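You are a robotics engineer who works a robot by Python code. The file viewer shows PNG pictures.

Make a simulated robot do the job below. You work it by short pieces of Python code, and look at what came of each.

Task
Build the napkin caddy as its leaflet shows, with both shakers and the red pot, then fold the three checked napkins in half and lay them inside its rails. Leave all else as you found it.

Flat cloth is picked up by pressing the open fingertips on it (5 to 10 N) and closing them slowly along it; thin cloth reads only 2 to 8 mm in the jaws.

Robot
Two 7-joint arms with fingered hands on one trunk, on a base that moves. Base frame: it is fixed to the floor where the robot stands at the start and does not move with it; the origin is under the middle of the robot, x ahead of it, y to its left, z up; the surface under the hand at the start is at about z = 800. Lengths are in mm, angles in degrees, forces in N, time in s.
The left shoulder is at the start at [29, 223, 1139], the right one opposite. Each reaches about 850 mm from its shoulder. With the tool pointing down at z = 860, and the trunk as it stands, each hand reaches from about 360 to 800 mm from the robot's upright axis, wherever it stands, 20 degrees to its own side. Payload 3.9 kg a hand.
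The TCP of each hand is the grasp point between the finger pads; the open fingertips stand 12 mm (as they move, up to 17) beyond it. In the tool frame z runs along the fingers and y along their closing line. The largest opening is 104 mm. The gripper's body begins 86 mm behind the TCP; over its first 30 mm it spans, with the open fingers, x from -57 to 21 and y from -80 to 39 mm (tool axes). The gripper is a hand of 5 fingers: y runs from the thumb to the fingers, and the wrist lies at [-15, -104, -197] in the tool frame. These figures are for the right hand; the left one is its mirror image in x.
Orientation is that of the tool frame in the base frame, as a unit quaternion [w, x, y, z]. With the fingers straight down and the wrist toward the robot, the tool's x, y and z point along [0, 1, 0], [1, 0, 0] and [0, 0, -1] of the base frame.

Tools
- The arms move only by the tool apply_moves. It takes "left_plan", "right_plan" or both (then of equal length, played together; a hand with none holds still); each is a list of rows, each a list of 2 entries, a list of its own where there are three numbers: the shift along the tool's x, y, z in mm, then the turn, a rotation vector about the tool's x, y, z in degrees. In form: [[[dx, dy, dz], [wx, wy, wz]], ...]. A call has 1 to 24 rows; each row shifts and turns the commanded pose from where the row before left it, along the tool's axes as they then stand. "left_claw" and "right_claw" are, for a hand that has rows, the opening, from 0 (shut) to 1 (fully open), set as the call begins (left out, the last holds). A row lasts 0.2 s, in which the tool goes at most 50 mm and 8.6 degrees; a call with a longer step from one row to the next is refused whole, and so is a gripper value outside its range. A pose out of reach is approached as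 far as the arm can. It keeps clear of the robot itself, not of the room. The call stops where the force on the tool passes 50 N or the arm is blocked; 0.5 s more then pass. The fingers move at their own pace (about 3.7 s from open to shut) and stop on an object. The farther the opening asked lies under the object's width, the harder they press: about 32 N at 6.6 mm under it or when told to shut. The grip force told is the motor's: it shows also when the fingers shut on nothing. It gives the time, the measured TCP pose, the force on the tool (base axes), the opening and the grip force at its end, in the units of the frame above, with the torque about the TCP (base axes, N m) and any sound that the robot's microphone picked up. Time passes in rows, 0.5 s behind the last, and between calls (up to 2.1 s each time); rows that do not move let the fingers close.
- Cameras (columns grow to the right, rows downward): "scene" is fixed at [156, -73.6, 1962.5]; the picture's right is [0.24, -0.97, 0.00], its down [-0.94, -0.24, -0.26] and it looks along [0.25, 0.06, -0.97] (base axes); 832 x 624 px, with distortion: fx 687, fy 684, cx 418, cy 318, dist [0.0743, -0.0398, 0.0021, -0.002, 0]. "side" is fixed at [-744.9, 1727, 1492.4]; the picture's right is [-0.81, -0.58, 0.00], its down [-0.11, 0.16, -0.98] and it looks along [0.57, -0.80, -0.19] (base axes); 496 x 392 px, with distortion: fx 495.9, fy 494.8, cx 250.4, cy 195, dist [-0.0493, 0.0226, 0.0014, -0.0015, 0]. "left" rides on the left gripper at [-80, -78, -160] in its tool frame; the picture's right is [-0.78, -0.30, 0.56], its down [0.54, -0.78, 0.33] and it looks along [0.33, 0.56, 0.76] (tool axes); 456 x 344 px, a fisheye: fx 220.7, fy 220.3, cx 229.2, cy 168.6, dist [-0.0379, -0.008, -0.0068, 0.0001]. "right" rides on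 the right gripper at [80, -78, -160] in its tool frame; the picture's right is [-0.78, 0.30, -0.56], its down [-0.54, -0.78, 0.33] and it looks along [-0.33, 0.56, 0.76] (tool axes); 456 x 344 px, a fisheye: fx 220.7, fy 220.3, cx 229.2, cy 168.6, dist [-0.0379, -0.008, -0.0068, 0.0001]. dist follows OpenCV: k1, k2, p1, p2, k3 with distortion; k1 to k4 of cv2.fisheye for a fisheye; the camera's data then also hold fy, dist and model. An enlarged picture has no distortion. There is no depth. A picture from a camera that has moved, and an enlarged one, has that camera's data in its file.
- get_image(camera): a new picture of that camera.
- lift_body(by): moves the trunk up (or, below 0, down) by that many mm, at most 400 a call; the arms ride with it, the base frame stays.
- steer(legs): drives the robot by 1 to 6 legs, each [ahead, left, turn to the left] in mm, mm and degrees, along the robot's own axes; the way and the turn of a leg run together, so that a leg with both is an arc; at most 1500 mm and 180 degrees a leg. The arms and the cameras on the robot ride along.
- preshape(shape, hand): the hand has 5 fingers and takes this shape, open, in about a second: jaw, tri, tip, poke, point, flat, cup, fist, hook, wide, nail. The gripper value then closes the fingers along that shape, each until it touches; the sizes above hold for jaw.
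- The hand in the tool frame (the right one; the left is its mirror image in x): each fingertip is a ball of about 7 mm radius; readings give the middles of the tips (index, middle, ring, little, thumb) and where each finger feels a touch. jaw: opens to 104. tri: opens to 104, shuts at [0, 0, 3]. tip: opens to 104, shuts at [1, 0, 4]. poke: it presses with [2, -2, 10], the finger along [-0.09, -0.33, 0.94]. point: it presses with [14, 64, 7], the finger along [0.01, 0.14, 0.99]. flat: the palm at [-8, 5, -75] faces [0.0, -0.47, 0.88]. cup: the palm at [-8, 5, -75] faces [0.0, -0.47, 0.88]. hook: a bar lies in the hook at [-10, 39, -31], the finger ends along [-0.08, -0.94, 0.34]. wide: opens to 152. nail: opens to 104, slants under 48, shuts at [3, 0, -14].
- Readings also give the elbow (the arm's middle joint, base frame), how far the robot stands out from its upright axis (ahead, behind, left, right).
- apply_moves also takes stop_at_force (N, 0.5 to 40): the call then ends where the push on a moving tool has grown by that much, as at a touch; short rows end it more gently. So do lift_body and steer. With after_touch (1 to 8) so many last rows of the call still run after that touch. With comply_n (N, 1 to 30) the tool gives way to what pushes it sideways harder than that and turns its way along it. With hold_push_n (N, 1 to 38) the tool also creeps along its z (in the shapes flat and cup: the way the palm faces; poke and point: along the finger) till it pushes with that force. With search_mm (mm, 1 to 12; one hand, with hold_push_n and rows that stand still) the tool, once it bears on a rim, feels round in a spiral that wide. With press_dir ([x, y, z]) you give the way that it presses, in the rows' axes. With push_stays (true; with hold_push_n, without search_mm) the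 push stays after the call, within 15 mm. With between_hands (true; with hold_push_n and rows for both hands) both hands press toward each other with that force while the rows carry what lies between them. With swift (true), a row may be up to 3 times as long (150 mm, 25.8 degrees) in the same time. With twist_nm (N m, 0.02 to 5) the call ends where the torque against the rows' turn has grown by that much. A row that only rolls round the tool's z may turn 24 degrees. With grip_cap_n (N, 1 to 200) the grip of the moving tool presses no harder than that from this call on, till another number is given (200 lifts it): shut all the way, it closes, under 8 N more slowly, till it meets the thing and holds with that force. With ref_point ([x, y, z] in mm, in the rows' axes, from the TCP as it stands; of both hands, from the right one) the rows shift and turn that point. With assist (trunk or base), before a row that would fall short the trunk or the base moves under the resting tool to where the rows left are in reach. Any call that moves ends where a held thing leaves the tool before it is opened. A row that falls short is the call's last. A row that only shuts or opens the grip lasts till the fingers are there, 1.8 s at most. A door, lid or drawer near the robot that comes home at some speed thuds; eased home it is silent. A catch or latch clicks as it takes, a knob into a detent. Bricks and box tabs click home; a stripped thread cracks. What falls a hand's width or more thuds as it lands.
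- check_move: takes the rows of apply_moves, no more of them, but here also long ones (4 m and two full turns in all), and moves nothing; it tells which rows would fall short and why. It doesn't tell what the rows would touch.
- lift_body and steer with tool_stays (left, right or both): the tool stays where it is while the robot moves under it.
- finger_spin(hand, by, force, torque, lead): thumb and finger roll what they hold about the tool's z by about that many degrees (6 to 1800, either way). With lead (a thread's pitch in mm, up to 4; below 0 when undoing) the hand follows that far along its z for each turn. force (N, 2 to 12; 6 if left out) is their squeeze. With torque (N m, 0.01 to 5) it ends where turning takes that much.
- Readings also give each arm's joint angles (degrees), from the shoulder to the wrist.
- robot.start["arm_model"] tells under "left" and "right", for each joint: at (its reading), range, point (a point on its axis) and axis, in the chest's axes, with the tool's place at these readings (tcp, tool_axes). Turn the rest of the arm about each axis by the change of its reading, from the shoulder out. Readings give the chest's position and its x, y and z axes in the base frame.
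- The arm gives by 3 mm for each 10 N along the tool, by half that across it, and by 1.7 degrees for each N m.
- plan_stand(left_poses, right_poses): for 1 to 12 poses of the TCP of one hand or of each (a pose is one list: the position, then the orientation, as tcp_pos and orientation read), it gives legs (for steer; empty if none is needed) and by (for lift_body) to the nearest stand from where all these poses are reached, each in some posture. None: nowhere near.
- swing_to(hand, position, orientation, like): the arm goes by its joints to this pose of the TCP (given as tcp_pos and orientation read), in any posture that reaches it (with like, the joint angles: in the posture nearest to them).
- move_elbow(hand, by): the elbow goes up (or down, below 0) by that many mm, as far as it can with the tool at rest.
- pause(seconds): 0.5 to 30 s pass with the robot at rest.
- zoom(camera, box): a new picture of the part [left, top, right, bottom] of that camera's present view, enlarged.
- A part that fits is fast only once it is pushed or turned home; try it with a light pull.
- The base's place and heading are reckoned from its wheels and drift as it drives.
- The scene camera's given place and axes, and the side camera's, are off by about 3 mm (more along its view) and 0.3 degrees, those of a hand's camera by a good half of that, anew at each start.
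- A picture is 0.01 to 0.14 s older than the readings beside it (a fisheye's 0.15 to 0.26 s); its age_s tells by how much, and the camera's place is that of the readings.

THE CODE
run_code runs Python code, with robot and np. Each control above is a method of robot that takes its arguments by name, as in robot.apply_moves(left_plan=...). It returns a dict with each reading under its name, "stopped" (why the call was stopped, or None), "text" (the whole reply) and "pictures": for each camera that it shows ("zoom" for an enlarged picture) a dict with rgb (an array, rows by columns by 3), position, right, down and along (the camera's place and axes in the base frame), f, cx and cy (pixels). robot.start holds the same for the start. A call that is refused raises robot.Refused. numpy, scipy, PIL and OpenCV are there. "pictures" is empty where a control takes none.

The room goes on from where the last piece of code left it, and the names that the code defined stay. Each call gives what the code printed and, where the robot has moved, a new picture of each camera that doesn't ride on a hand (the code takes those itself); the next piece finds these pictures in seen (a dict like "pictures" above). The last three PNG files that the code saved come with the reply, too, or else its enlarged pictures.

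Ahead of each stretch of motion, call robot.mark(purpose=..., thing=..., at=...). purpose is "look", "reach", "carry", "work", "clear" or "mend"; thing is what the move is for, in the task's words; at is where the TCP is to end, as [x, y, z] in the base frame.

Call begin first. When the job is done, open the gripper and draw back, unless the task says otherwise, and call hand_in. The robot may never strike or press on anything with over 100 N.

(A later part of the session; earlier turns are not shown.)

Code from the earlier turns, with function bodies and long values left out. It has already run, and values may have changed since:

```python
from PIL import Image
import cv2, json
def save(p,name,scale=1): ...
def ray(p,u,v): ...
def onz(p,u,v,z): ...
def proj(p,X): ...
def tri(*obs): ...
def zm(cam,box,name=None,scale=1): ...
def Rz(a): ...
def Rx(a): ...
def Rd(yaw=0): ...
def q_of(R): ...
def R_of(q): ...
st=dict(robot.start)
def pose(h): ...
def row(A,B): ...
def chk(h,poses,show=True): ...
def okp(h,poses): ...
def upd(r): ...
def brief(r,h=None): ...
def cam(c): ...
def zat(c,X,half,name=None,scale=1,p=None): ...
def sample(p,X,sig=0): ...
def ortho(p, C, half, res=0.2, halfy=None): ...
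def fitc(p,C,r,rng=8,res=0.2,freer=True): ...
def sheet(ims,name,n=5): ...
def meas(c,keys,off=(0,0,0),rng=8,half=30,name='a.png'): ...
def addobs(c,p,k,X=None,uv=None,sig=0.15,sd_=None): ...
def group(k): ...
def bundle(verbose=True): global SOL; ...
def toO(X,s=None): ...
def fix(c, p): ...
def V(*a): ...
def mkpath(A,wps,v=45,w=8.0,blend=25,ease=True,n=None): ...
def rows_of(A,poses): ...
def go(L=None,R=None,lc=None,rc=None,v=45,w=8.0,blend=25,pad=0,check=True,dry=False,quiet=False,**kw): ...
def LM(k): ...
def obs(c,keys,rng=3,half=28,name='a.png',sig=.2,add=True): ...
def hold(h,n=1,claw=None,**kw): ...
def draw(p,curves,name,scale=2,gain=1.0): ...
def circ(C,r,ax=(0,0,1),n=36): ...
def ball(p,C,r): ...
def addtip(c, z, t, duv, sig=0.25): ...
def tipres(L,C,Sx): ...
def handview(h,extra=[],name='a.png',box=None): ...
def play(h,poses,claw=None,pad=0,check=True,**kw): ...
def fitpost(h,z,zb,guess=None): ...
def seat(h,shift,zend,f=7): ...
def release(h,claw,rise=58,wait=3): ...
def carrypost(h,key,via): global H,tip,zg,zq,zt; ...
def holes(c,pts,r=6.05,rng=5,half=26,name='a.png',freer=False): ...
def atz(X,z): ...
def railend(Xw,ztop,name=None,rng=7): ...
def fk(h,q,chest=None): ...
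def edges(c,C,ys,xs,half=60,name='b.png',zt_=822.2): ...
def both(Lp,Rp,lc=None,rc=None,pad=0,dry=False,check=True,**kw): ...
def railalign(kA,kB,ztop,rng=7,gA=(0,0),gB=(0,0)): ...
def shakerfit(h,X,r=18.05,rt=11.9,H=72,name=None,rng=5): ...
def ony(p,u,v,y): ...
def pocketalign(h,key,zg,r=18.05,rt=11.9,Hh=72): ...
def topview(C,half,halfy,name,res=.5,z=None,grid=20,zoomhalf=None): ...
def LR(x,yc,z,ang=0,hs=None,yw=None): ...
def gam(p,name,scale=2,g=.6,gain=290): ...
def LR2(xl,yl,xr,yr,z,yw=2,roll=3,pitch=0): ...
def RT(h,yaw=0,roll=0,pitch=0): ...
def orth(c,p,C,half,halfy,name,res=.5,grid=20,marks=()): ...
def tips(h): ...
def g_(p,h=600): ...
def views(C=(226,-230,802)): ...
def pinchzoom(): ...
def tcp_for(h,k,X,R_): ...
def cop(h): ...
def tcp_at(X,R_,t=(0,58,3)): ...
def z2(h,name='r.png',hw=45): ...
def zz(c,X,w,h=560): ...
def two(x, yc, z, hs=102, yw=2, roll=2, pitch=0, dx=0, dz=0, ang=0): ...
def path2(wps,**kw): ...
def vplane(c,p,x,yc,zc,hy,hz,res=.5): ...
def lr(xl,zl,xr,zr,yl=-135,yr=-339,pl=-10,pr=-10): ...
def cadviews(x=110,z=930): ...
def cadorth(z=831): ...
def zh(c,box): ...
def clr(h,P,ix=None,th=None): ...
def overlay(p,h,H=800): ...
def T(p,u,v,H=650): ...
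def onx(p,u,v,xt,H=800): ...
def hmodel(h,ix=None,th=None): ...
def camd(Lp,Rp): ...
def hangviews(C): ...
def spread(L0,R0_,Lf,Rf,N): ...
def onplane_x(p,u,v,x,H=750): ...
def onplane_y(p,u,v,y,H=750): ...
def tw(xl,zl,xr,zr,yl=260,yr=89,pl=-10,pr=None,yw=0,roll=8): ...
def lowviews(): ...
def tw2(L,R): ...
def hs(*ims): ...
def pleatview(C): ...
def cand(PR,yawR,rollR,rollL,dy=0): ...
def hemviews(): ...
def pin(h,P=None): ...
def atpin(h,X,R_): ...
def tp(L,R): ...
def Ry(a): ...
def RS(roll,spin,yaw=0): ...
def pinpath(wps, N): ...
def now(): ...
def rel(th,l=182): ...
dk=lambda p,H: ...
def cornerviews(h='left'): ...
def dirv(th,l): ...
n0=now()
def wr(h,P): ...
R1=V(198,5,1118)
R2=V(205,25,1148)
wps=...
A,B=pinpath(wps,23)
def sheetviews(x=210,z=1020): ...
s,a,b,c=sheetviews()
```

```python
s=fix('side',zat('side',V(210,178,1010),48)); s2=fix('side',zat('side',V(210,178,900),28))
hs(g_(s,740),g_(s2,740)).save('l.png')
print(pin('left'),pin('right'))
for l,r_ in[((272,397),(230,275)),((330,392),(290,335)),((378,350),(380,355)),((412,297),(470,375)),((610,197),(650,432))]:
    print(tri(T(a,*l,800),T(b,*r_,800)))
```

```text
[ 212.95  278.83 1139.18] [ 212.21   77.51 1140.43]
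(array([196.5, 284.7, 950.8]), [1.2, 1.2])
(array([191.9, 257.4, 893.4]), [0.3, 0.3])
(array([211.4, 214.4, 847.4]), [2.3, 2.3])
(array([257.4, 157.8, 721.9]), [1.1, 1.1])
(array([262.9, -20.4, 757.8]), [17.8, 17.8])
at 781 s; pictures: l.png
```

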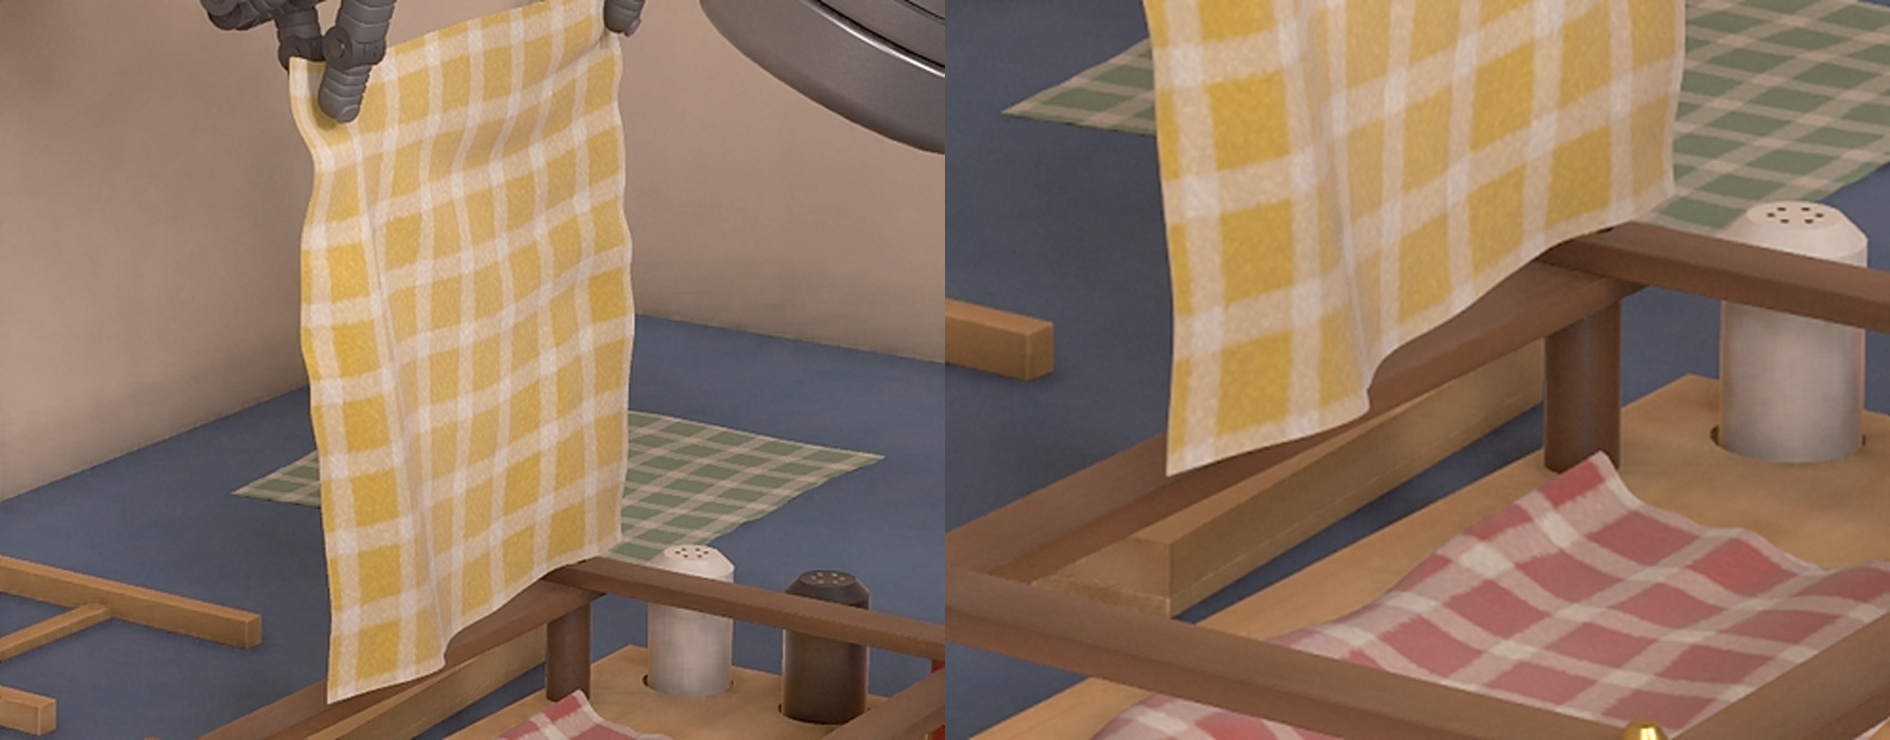

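```python
for nm,uv in[('BL',(223,473)),('flute',(422,410)),('mid',(600,248)),('BR',(730,195))]:
    o,d=ray(*T(s2,*uv,740))
    for x in (195,205,215,225):
        X=o+d*(x-o[0])/d[0]; print(nm,np.round(X,1),'L',np.round(proj(a,X)[0]*800/456),'R',np.round(proj(b,X)[0]*800/456+[800,0]))
def minz(h,x,y,yaw,roll,pitch,op=0,need=6):
    ft=np.array(st[h+'_fingertips'])
    for z in range(845,930,1):
        P=atpin(h,(x,y,z),RT(h,yaw,roll,pitch)); c_=clr(h,P,7+op/2,-8-op/2)
        if c_[0][0][1][0]>=need and c_[2][0]>844: return z,c_[0][0][0]
for x in (175,185,195):
    for pitch in (0,-12,-24,12,24):
        print(x,pitch,np.round(RT('left',0,0,pitch)[:,2],2),minz('left',x,277,-3,4,pitch,14),minz('right',x,80,3,5,pitch,14))
```

```text
BL [195.  305.6 918.6] L [257. 416.] R [1006.  280.]
BL [205.  290.4 912.5] L [271. 393.] R [1048.  283.]
BL [215.  275.3 906.3] L [285. 370.] R [1087.  286.]
BL [225.  260.1 900.2] L [298. 348.] R [1123.  289.]
flute [195.  225.4 911.1] L [367. 361.] R [1138.  349.]
flute [205.  209.4 904.9] L [380. 338.] R [1173.  350.]
flute [215.  193.4 898.7] L [394. 315.] R [1206.  351.]
flute [225.  177.4 892.5] L [407. 293.] R [1237.  351.]
mid [195.  149.2 929.4] L [480. 296.] R [1250.  400.]
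mid [205.  132.4 923.4] L [494. 270.] R [1283.  399.]
mid [215.  115.6 917.4] L [507. 246.] R [1313.  399.]
mid [225.   98.8 911.4] L [520. 223.] R [1341.  399.]
BR [195.   90.  927.5] L [578. 245.] R [1334.  443.]
BR [205.   72.6 921.4] L [592. 219.] R [1363.  441.]
BR [215.   55.1 915.4] L [604. 194.] R [1390.  439.]
BR [225.   37.7 909.4] L [617. 171.] R [1415.  438.]
175 0 [ 0.  0. -1.] (864, 'ls') (863, 'rs')
175 -12 [ 0.21  0.   -0.98] (861, 'ls') (859, 'rs')
175 -24 [ 0.41  0.   -0.91] (863, 'ls') (861, 'rs')
175 12 [-0.21  0.   -0.98] (868, 'ls') (867, 'rs')
175 24 [-0.41  0.   -0.91] (874, 'ls') (873, 'rs')
185 0 [ 0.  0. -1.] (864, 'ls') (863, 'rs')
185 -12 [ 0.21  0.   -0.98] (861, 'ls') (859, 'rs')
185 -24 [ 0.41  0.   -0.91] (863, 'ls') (861, 'rs')
185 12 [-0.21  0.   -0.98] (868, 'ls') (867, 'rs')
185 24 [-0.41  0.   -0.91] (874, 'ls') (873, 'rs')
195 0 [ 0.  0. -1.] (864, 'ls') (863, 'rs')
195 -12 [ 0.21  0.   -0.98] (861, 'ls') (859, 'rs')
195 -24 [ 0.41  0.   -0.91] (863, 'ls') (861, 'rs')
195 12 [-0.21  0.   -0.98] (868, 'ls') (869, 'far')
195 24 [-0.41  0.   -0.91] (879, 'far') (881, 'far')
at 781 s; pictures: none, as the robot has not moved
```

```python
import matplotlib
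```

```text
Traceback (most recent call last):
  File "code277", line 1, in <module>
    import matplotlib
ModuleNotFoundError: No module named 'matplotlib'
at 781 s; pictures: none, as the robot has not moved
```

```python
def simfold(wps,ell=12.,mu=.8,v=90.,Lp=226.,ground=lambda x:0*x+836,rel=True,snap=.25):
    ds=6.2;N=41;ip=int(round(Lp/ds));g=9810.;B=g*ell**3;dt=2e-4
    P=np.c_[np.full(N,wps[0][0]),wps[0][1]-(ip-np.arange(N))*ds].astype(float);Vv=np.zeros_like(P)
    W=np.array(wps,float);Tt=np.r_[0,np.cumsum(np.linalg.norm(np.diff(W[:,:2],axis=0),axis=1)/v)]
    k=2.0e7*.25;t=0;out=[];ns=0;Tend=Tt[-1]+.3
    while t<Tend+(0.6 if rel else 0):
        F=np.zeros_like(P);F[:,1]-=g
        e=np.diff(P,axis=0);l=np.linalg.norm(e,axis=1);u=e/l[:,None]
        f=(k*(l-ds)+200*np.sum(np.diff(Vv,axis=0)*u,1))[:,None]*u;F[:-1]+=f;F[1:]-=f
        th=np.arctan2(u[:-1,0]*u[1:,1]-u[:-1,1]*u[1:,0],np.sum(u[:-1]*u[1:],1));M=B*th/ds/ds
        n=np.c_[-u[:,1],u[:,0]]/l[:,None]
        f0=M[:,None]*n[:-1];f1=M[:,None]*n[1:];F[:-2]-=f0;F[2:]-=f1;F[1:-1]+=f0+f1
        Vv+=dt*(F-6*Vv)
        gz=ground(P[:,0])+np.where(np.arange(N)>22,2.5,0)
        pen=gz-(P[:,1]+dt*Vv[:,1]);c=pen>0;dv=np.where(c,np.minimum(pen/dt,np.maximum(-Vv[:,1],0)+30),0);Vv[:,1]+=dv
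        Vv[:,0]-=np.sign(Vv[:,0])*np.minimum(np.abs(Vv[:,0]),mu*dv)
        P+=dt*Vv
        if t<Tend:
            x,z,p=[np.interp(t,Tt,W[:,j]) for j in range(3)];d=np.array([np.sin(np.radians(p)),np.cos(np.radians(p))])
            P[ip]=(x,z);P[ip+1]=P[ip]+ds*d;Vv[ip:ip+2]=0
        t+=dt
        if t>=ns:out.append(P.copy());ns+=snap
    out.append(P.copy());return out
def drawsim(o,name,im=None):
    im=np.full((620,700,3),255,'uint8');f=lambda p:np.c_[(p[:,0]-40)*3,610-(p[:,1]-828)*3].astype(np.int32)
    for x in(49,245):cv2.rectangle(im,tuple(f(np.array([[x,875]]))[0].tolist()),tuple(f(np.array([[x+22,883]]))[0].tolist()),(120,60,20),-1)
    for i,P in enumerate(o):cv2.polylines(im,[f(P)],False,(0,0,0) if i==len(o)-1 else (255,int(200*i/len(o)),100),2 if i==len(o)-1 else 1)
    return im
gr=lambda x:836+12*np.exp(-((x-228)/14)**2)
ims=[]
for wps in([(232,1082,0),(195,1058,0),(170,1032,0),(102,958,0),(100,945,3),(135,915,10),(165,888,16),(182,872,18)],
           [(232,1082,0),(195,1058,0),(170,1032,0),(102,958,0),(100,935,3),(130,895,10),(160,876,16),(186,872,18)]):
    o=simfold(wps,ground=gr);P=o[-1];print('bottom edge',P[0].round(),'top edge',P[-1].round(),'fold x',P[:,0].min().round(),'roll h',(P[:,1].max()-836).round());ims.append(drawsim(o,None))
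Image.fromarray(np.hstack(ims)).save('c.png')
```

```text
bottom edge [233. 850.] top edge [224. 850.] fold x 112.0 roll h 14.0
bottom edge [233. 850.] top edge [228. 852.] fold x 113.0 roll h 16.0
at 781 s; pictures: c.png
```

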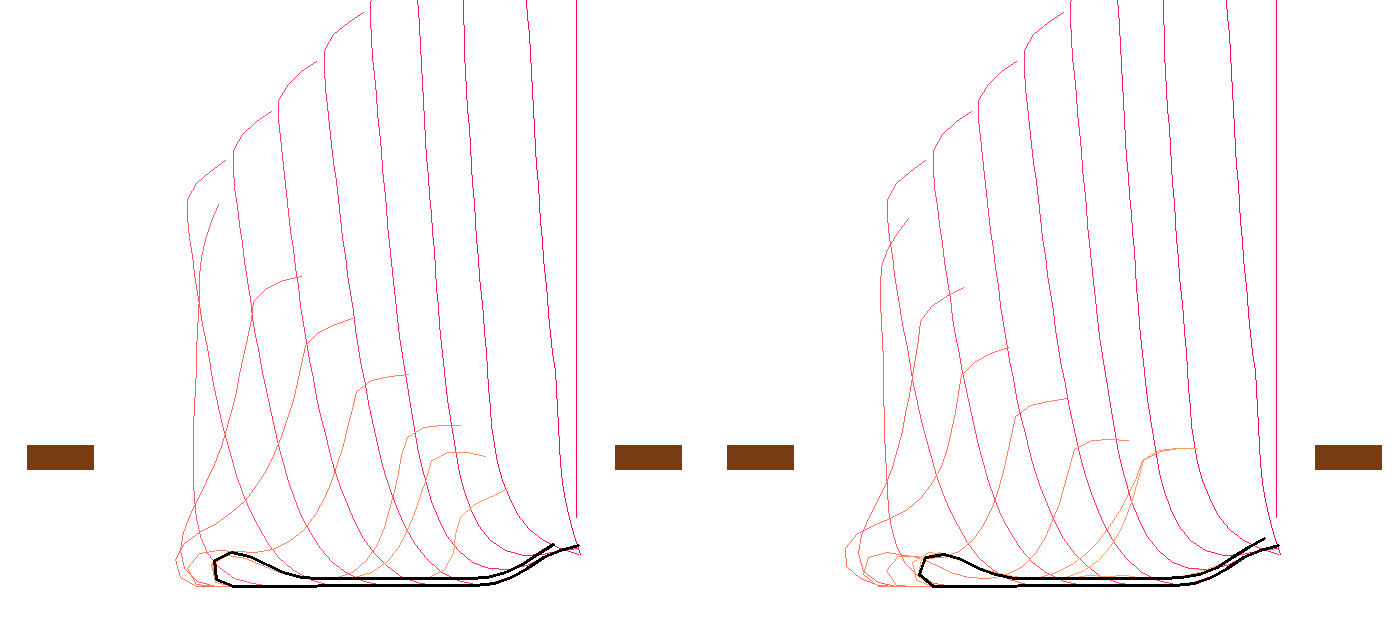

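```python
def pr_(x,z,pitch=0,yl=277.5,yr=81,dx=0,dz=0,rl=5,rr=7):
    return ((V(x+dx/2,yl,z+dz/2),RT('left',-3,rl,pitch)),(V(x-dx/2,yr,z-dz/2),RT('right',3,rr,pitch)))
def laypath(ws,v=14,blend=8,n=None):
    L=[atpin('left',*w[0]) for w in ws];R=[atpin('right',*w[1]) for w in ws]
    A=mkpath(pose('left'),L,v,8,blend,n=n);B=mkpath(pose('right'),R,v,8,blend,n=len(A))
    m=min(min(clr('left',P)[0][0][1][0] for P in A),min(clr('right',P)[0][0][1][0] for P in B))
    print('rows',len(A),'clear',m,'camd',min(camd(P,Q) for P,Q in zip(A,B)),'dist',np.round([np.linalg.norm(pin('left',P)-pin('right',Q)) for P,Q in zip(A,B)],0)[[0,1,2,-1]],max(np.linalg.norm(pin('left',P)-pin('right',Q)) for P,Q in zip(A[2:],B[2:])).round(1))
    return A,B
A,B=laypath([pr_(219,1110,dx=4),pr_(223,1081,dx=4),pr_(184,1058,dx=4),pr_(160,1033,dx=2),pr_(98,965)],v=12)
robot.mark(purpose='work',thing='yellow checked napkin (lay the lower half, fold in half)',at=np.round(B[-1][0]).tolist())
r=both(A,B,pad=2)
def lowv(x=160,z=880):
    s=fix('side',zat('side',V(x,178,z),42)); a=fix('left',zm('left',[190,90,400,300])); b=fix('right',zm('right',[50,80,260,290])); c=fix('scene',zat('scene',V(158,178,850),115))
    hs(g_(s,700),g_(c,700)).save('l.png'); hs(g_(a,800),g_(b,800)).save('r.png'); return s,a,b,c
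s,a,b,c=lowv()
```

```text
rows 21 clear 77.5 camd 80.0 dist [200. 199. 197. 196.] 197.1
left pos [96.6, 278.6, 970.9] F [0.8, -0.5, -0.1] T [0.06, 0.12, 0.02] open 0.0 grip 7.8 q [128.5, 78.7, -120.3, 133.4, 69.7, -62.3, 58.4] elbow [-207.0, 541.0, 1175.0]
right pos [100.5, 80.5, 968.0] F [0.0, 0.4, -0.1] T [0.01, 0.01, -0.02] open 0.0 grip 7.8 q [91.3, 10.6, -82.8, 115.1, 52.3, -97.2, 99.4] elbow [55.0, -261.0, 1124.0]
t 786.1 stopped None base [-302.7, 1.6, 0.8] chest [-312.5, 0.5, 1138.9]
  > left joints allow a turn about the tool's z of: [220.0, -120.0]
  > right joints allow a turn about the tool's z of: [90.0, -240.0]
[[-1.4, 8.2, 5.6], [9.1, -2.0, -59.6], [24.4, -4.3, -65.6], [37.5, -5.7, -70.1], [1.4, -7.5, 2.9]] [[2.1, 3.8, 4.3], [-8.9, -3.1, -59.1], [-25.4, -4.4, -65.5], [-36.8, -6.8, -71.4], [-1.8, -7.7, 4.4]]
at 786 s; pictures: scene, side, l.png, r.png
```

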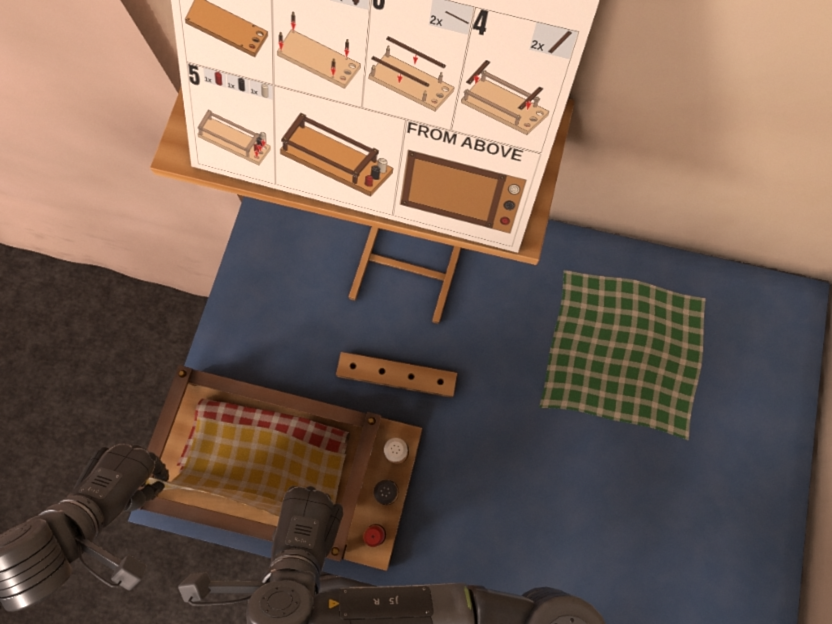

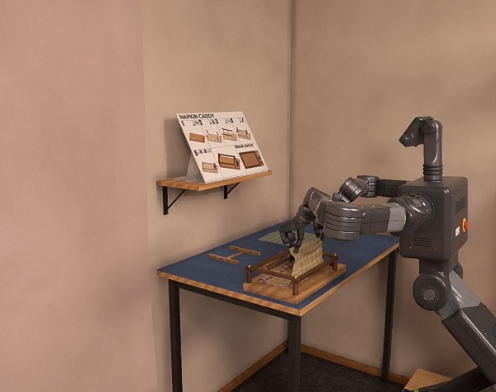

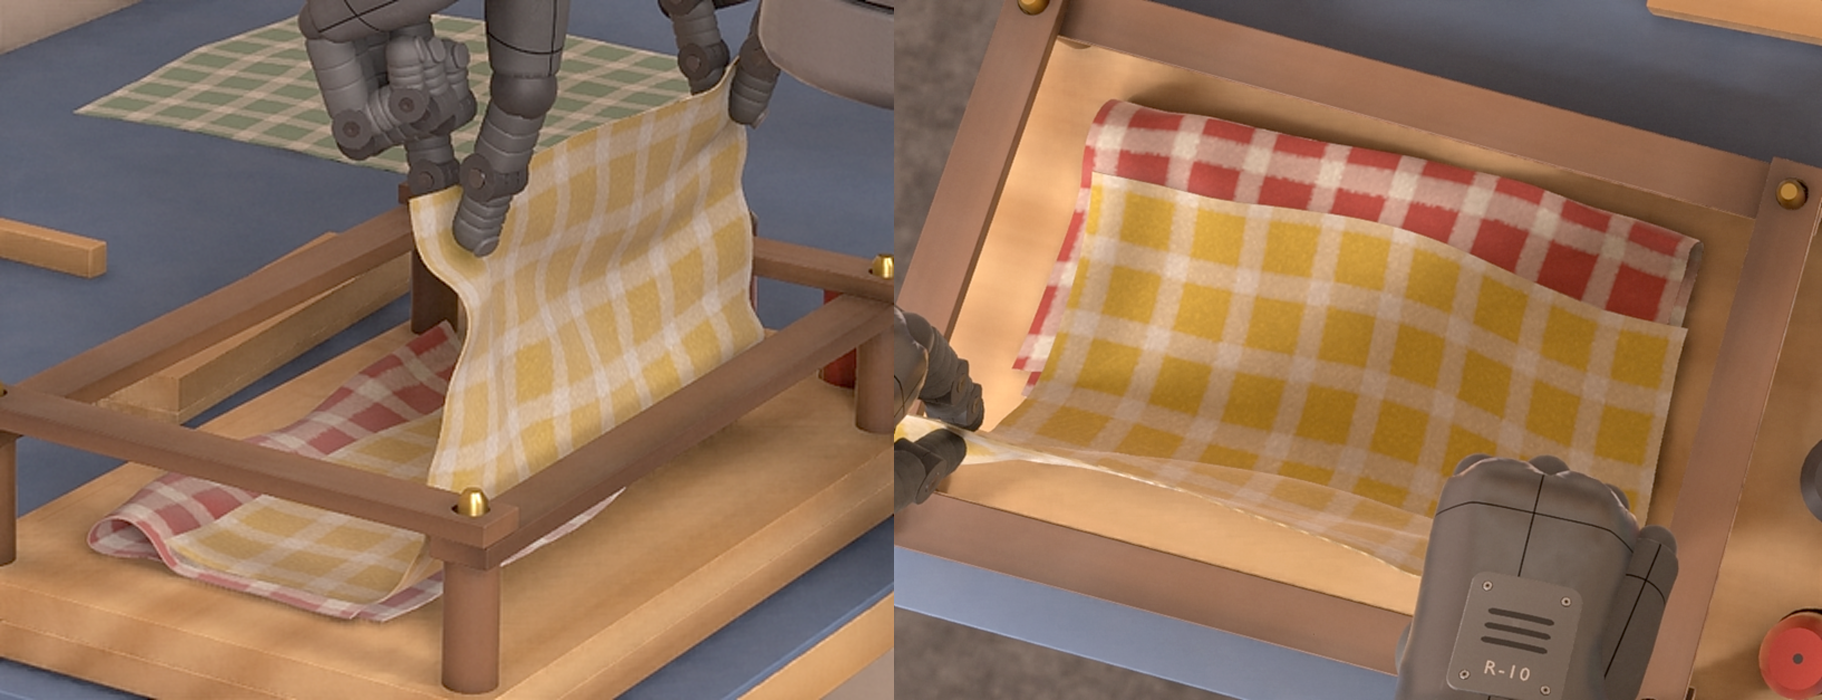

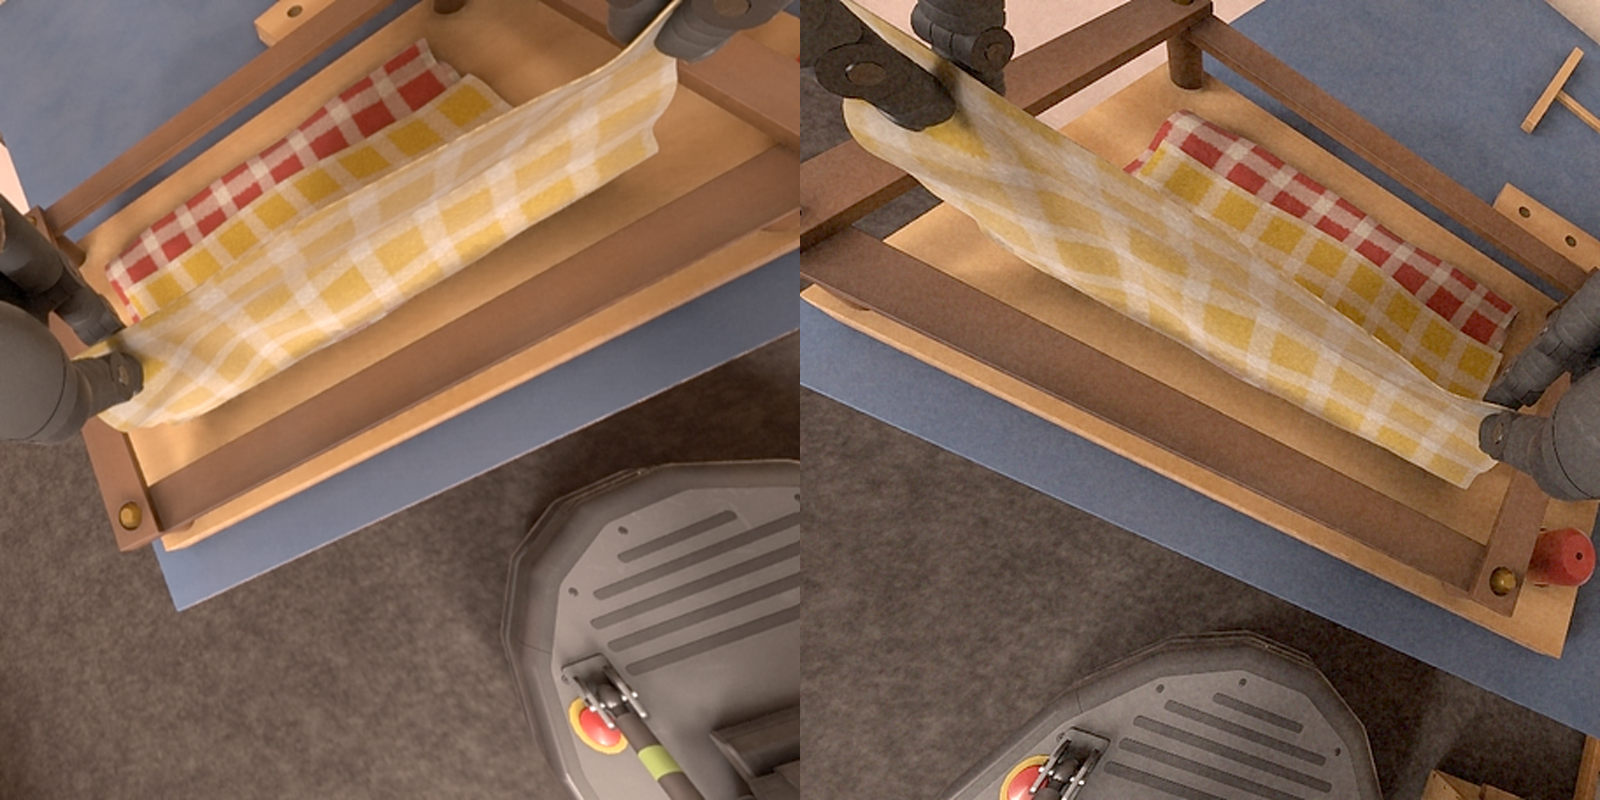

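```python
print(onz(*T(c,198,172,700),840),tri(T(c,198,172,700),T(s,165,548,700)),tri(T(c,198,172,700),T(b,358,143,800)))
print(onz(*T(c,794,328,700),839),tri(T(c,794,328,700),T(a,470,74,800),T(b,703,350,800)))
print(onz(*T(c,500,228,700),839))
```

```text
[202.45 303.16 840.  ] (array([202. , 303.2, 838.9]), [0.6, 0.6]) (array([202.4, 309.7, 825.6]), [1.7, 1.7])
[201.57  54.42 839.  ] (array([200.9,  54.6, 833.9]), [1.0, 2.4, 1.5])
[210.75 179.13 839.  ]
at 786 s; pictures: none, as the robot has not moved
```

```python
A,B=laypath([pr_(100,944,2,yl=278,yr=81),pr_(125,908,9,yl=278.5,yr=81),pr_(146,885,15,yl=278.5,yr=81),pr_(161,874,18,yl=278.5,yr=81)],v=9)
robot.mark(purpose='work',thing='yellow checked napkin (fold in half)',at=np.round(B[-1][0]).tolist())
r=both(A,B,pad=2)
s,a,b,c=lowv(140,865)
```

```text
rows 15 clear 6.3 camd 79.0 dist [197. 197. 197. 198.] 197.5
left pos [162.1, 278.4, 877.4] F [0.6, -0.4, -0.1] T [0.06, 0.1, 0.0] open 0.0 grip 7.8 q [113.0, 58.8, -121.8, 106.0, 85.0, -55.4, 45.7] elbow [-101.1, 495.0, 1185.0]
right pos [164.2, 81.2, 878.0] F [0.4, 0.8, -0.1] T [-0.06, 0.08, 0.01] open 0.0 grip 8.6 q [83.5, 9.8, -83.9, 89.5, 62.4, -83.1, 78.1] elbow [51.0, -257.0, 1077.9]
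t 789.6 stopped None base [-302.7, 1.6, 0.8] chest [-311.1, 0.3, 1137.6]
  > left joints allow a turn about the tool's z of: [140.0, -160.0]
  > right joints allow a turn about the tool's z of: [90.0, -130.0]
[[-1.4, 8.2, 5.6], [9.1, -2.0, -59.6], [24.4, -4.3, -65.6], [37.5, -5.7, -70.1], [1.2, -5.5, 3.7]] [[2.1, 3.8, 4.3], [-8.9, -3.1, -59.1], [-25.4, -4.4, -65.5], [-36.8, -6.8, -71.4], [-2.3, -7.0, 2.8]]
at 790 s; pictures: scene, side, l.png, r.png
```

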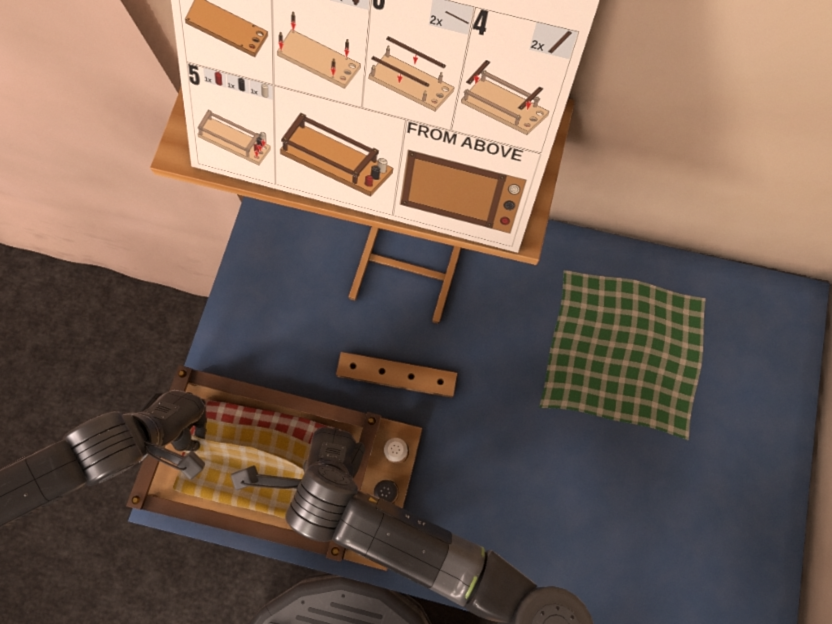

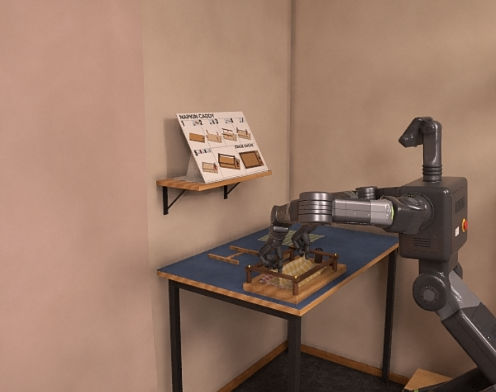

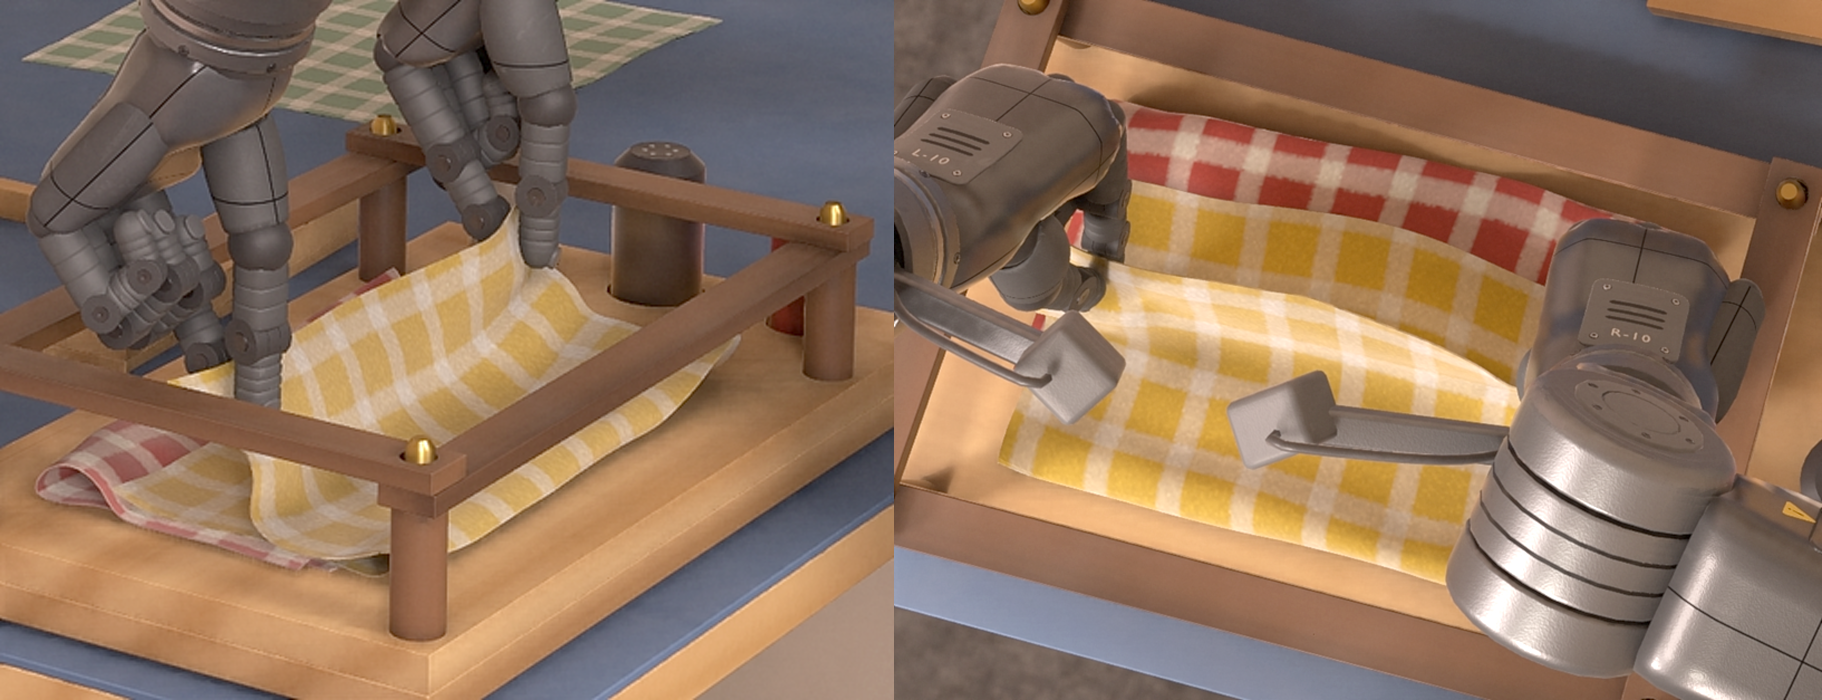

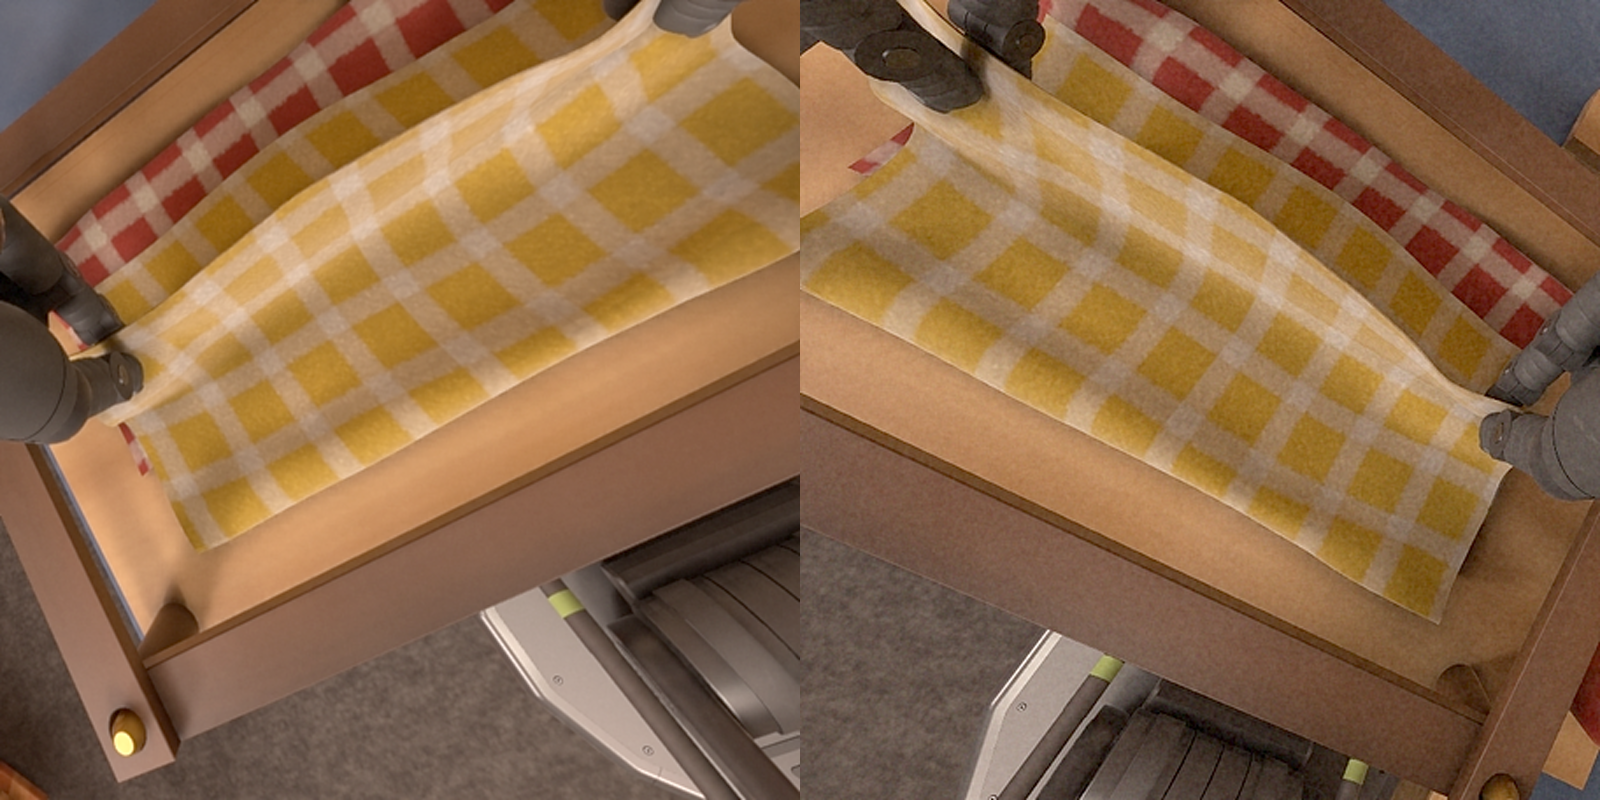

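```python
print('fold',onz(*T(c,106,463,700),842),onz(*T(c,550,580,700),842))
A,B=laypath([pr_(168,876,20,yl=278.5,yr=81),pr_(182,884,22,yl=278.5,yr=81),pr_(192,905,20,yl=279,yr=80),pr_(192,950,10,yl=285,yr=72)],v=9)
print(min(clr('left',P,15,-16)[0][0][1][0] for P in A),min(clr('right',P,15,-16)[0][0][1][0] for P in B))
robot.mark(purpose='clear',thing='yellow checked napkin',at=np.round(B[-1][0]).tolist())
r=both([pose('left')]+A,[pose('right')]+B,lc=.15,rc=.15,pad=2)
s,a,b,c=lowv(150,860)
```

```text
fold [ 85.95 300.59 842.  ] [ 86.17 119.65 842.  ]
rows 12 clear 6.8 camd 78.0 dist [197. 197. 198. 213.] 213.0
6.8 8.5
left pos [191.7, 285.7, 955.1] F [0.7, -0.3, -0.1] T [0.04, 0.11, -0.01] open 18.0 grip 0.1 q [120.5, 60.7, -118.5, 105.9, 86.0, -58.1, 43.7] elbow [-118.0, 501.0, 1206.0]
right pos [194.5, 71.6, 953.0] F [0.3, 0.6, -0.1] T [-0.03, 0.06, -0.02] open 16.2 grip 0.1 q [90.4, 11.4, -80.7, 91.1, 62.1, -85.5, 77.3] elbow [54.0, -266.0, 1119.0]
t 793.8 stopped None base [-302.7, 1.6, 0.8] chest [-311.4, 0.3, 1138.5]
  > left joints allow a turn about the tool's z of: [130.0, -160.0]
  > right joints allow a turn about the tool's z of: [90.0, -140.0]
[[-0.7, 15.3, 4.1], [8.2, -3.9, -48.2], [25.7, -7.1, -55.0], [36.5, -8.9, -62.8], [-0.2, -16.6, 3.6]] [[-0.7, 14.8, 3.7], [-7.8, -4.5, -47.6], [-25.0, -7.2, -56.9], [-35.5, -8.2, -63.0], [0.1, -16.0, 3.0]]
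at 794 s; pictures: scene, side, l.png, r.png
```

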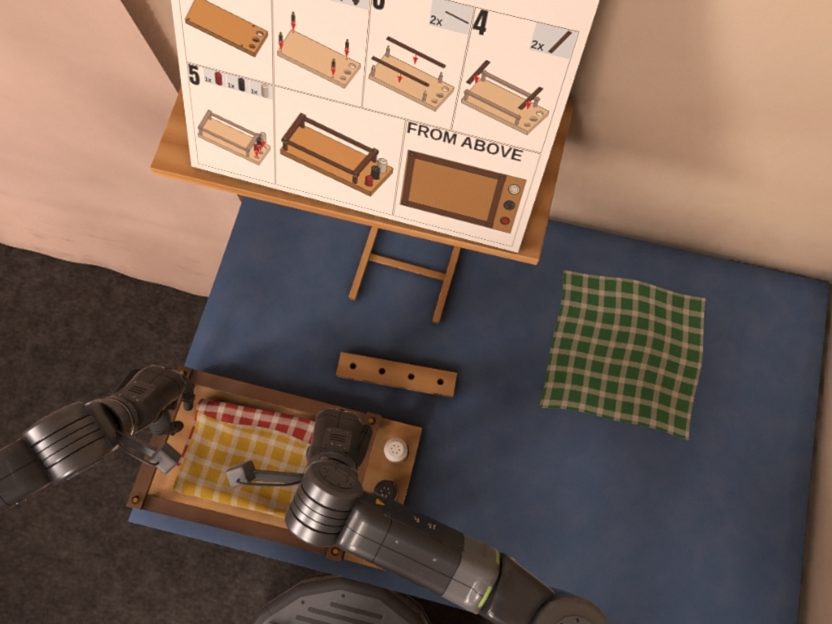

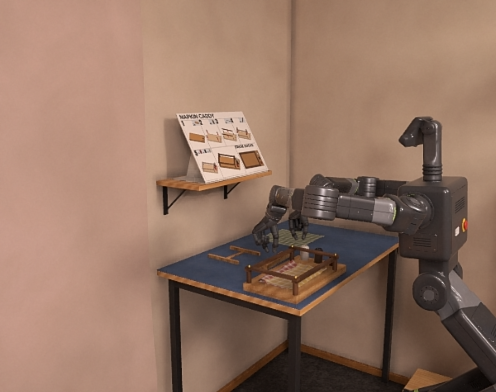

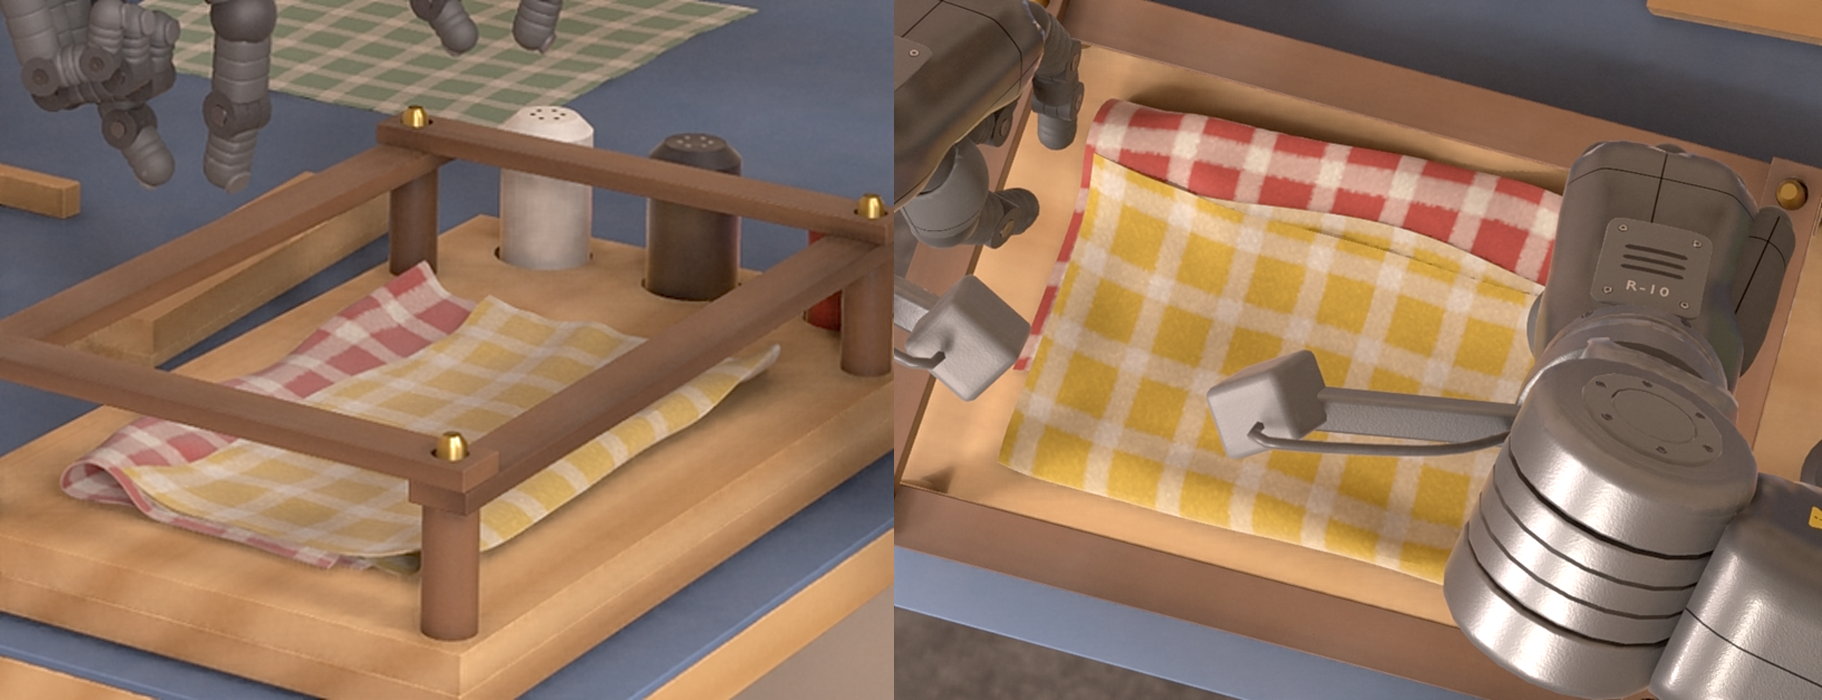

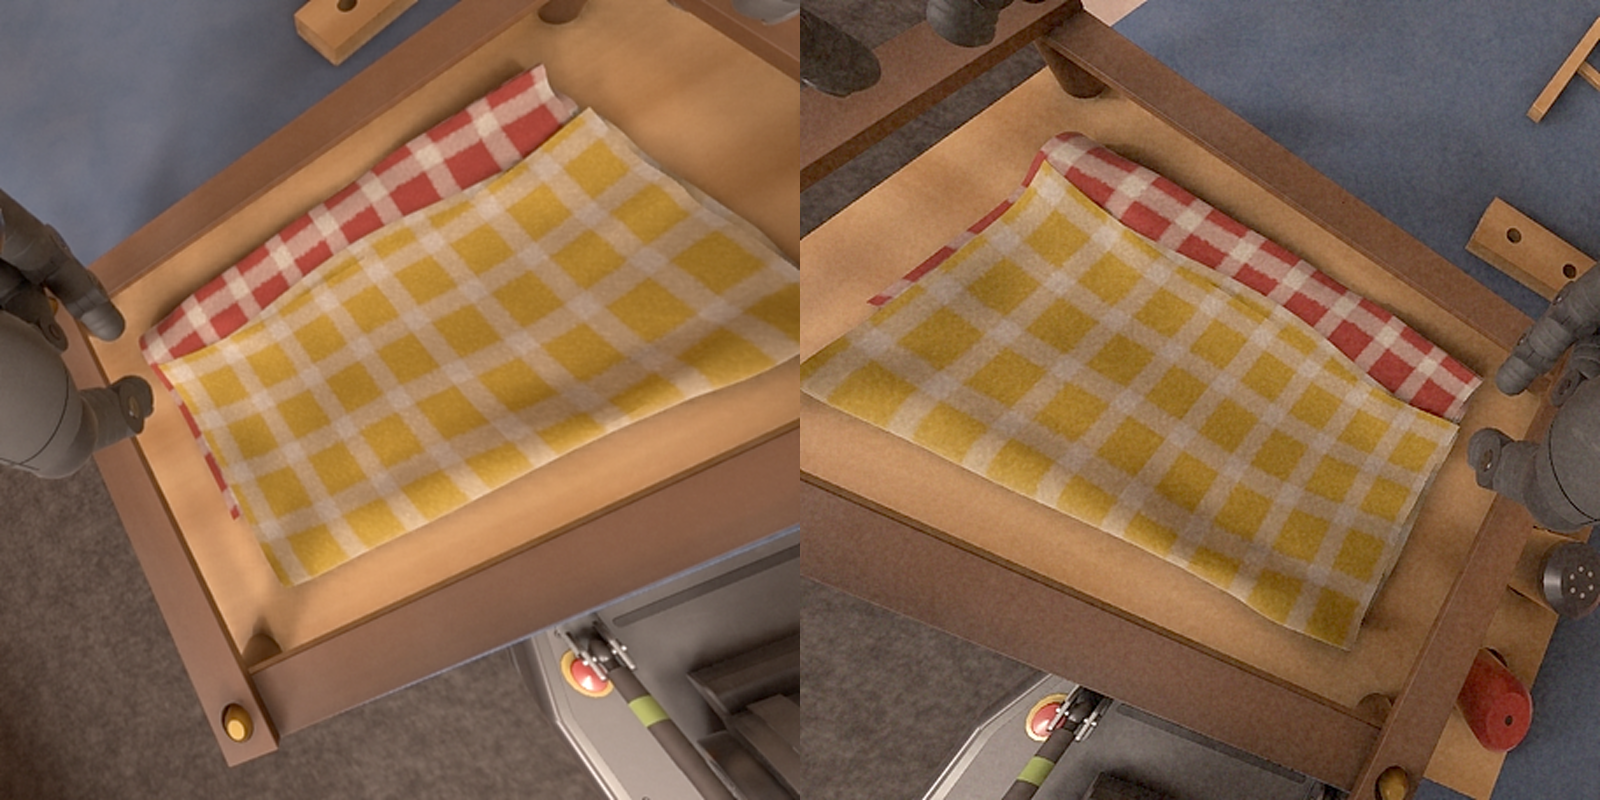

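```python
p=topview(V(410,-290,801),90,110,'t.png',res=.22)
RGn=RT('right',-45,0,0)
for yw,ro in[(-45,0),(-45,8)]:
    P=(V(380,-257,812),RT('right',yw,ro,0))
    print(robot.check_move(right_plan=rows_of(pose('right'),[(V(300,-100,960),RT('right',-25,0,0)),P]))['text'][:200])
```

```text
every row is in reach
right fingertips at the last pose, as now bent (base frame): [[391.0, -269.0, 808.0], [371.0, -261.0, 859.0], [357.0, -271.0, 868.0], [349.0, -278.0, 874.0], [369.0, -247.0, 809.
every row is in reach
right fingertips at the last pose, as now bent (base frame): [[391.0, -268.0, 808.0], [367.0, -265.0, 858.0], [352.0, -276.0, 864.0], [343.0, -284.0, 869.0], [369.0, -246.0, 809.
at 794 s; pictures: scene, side, t.png
```

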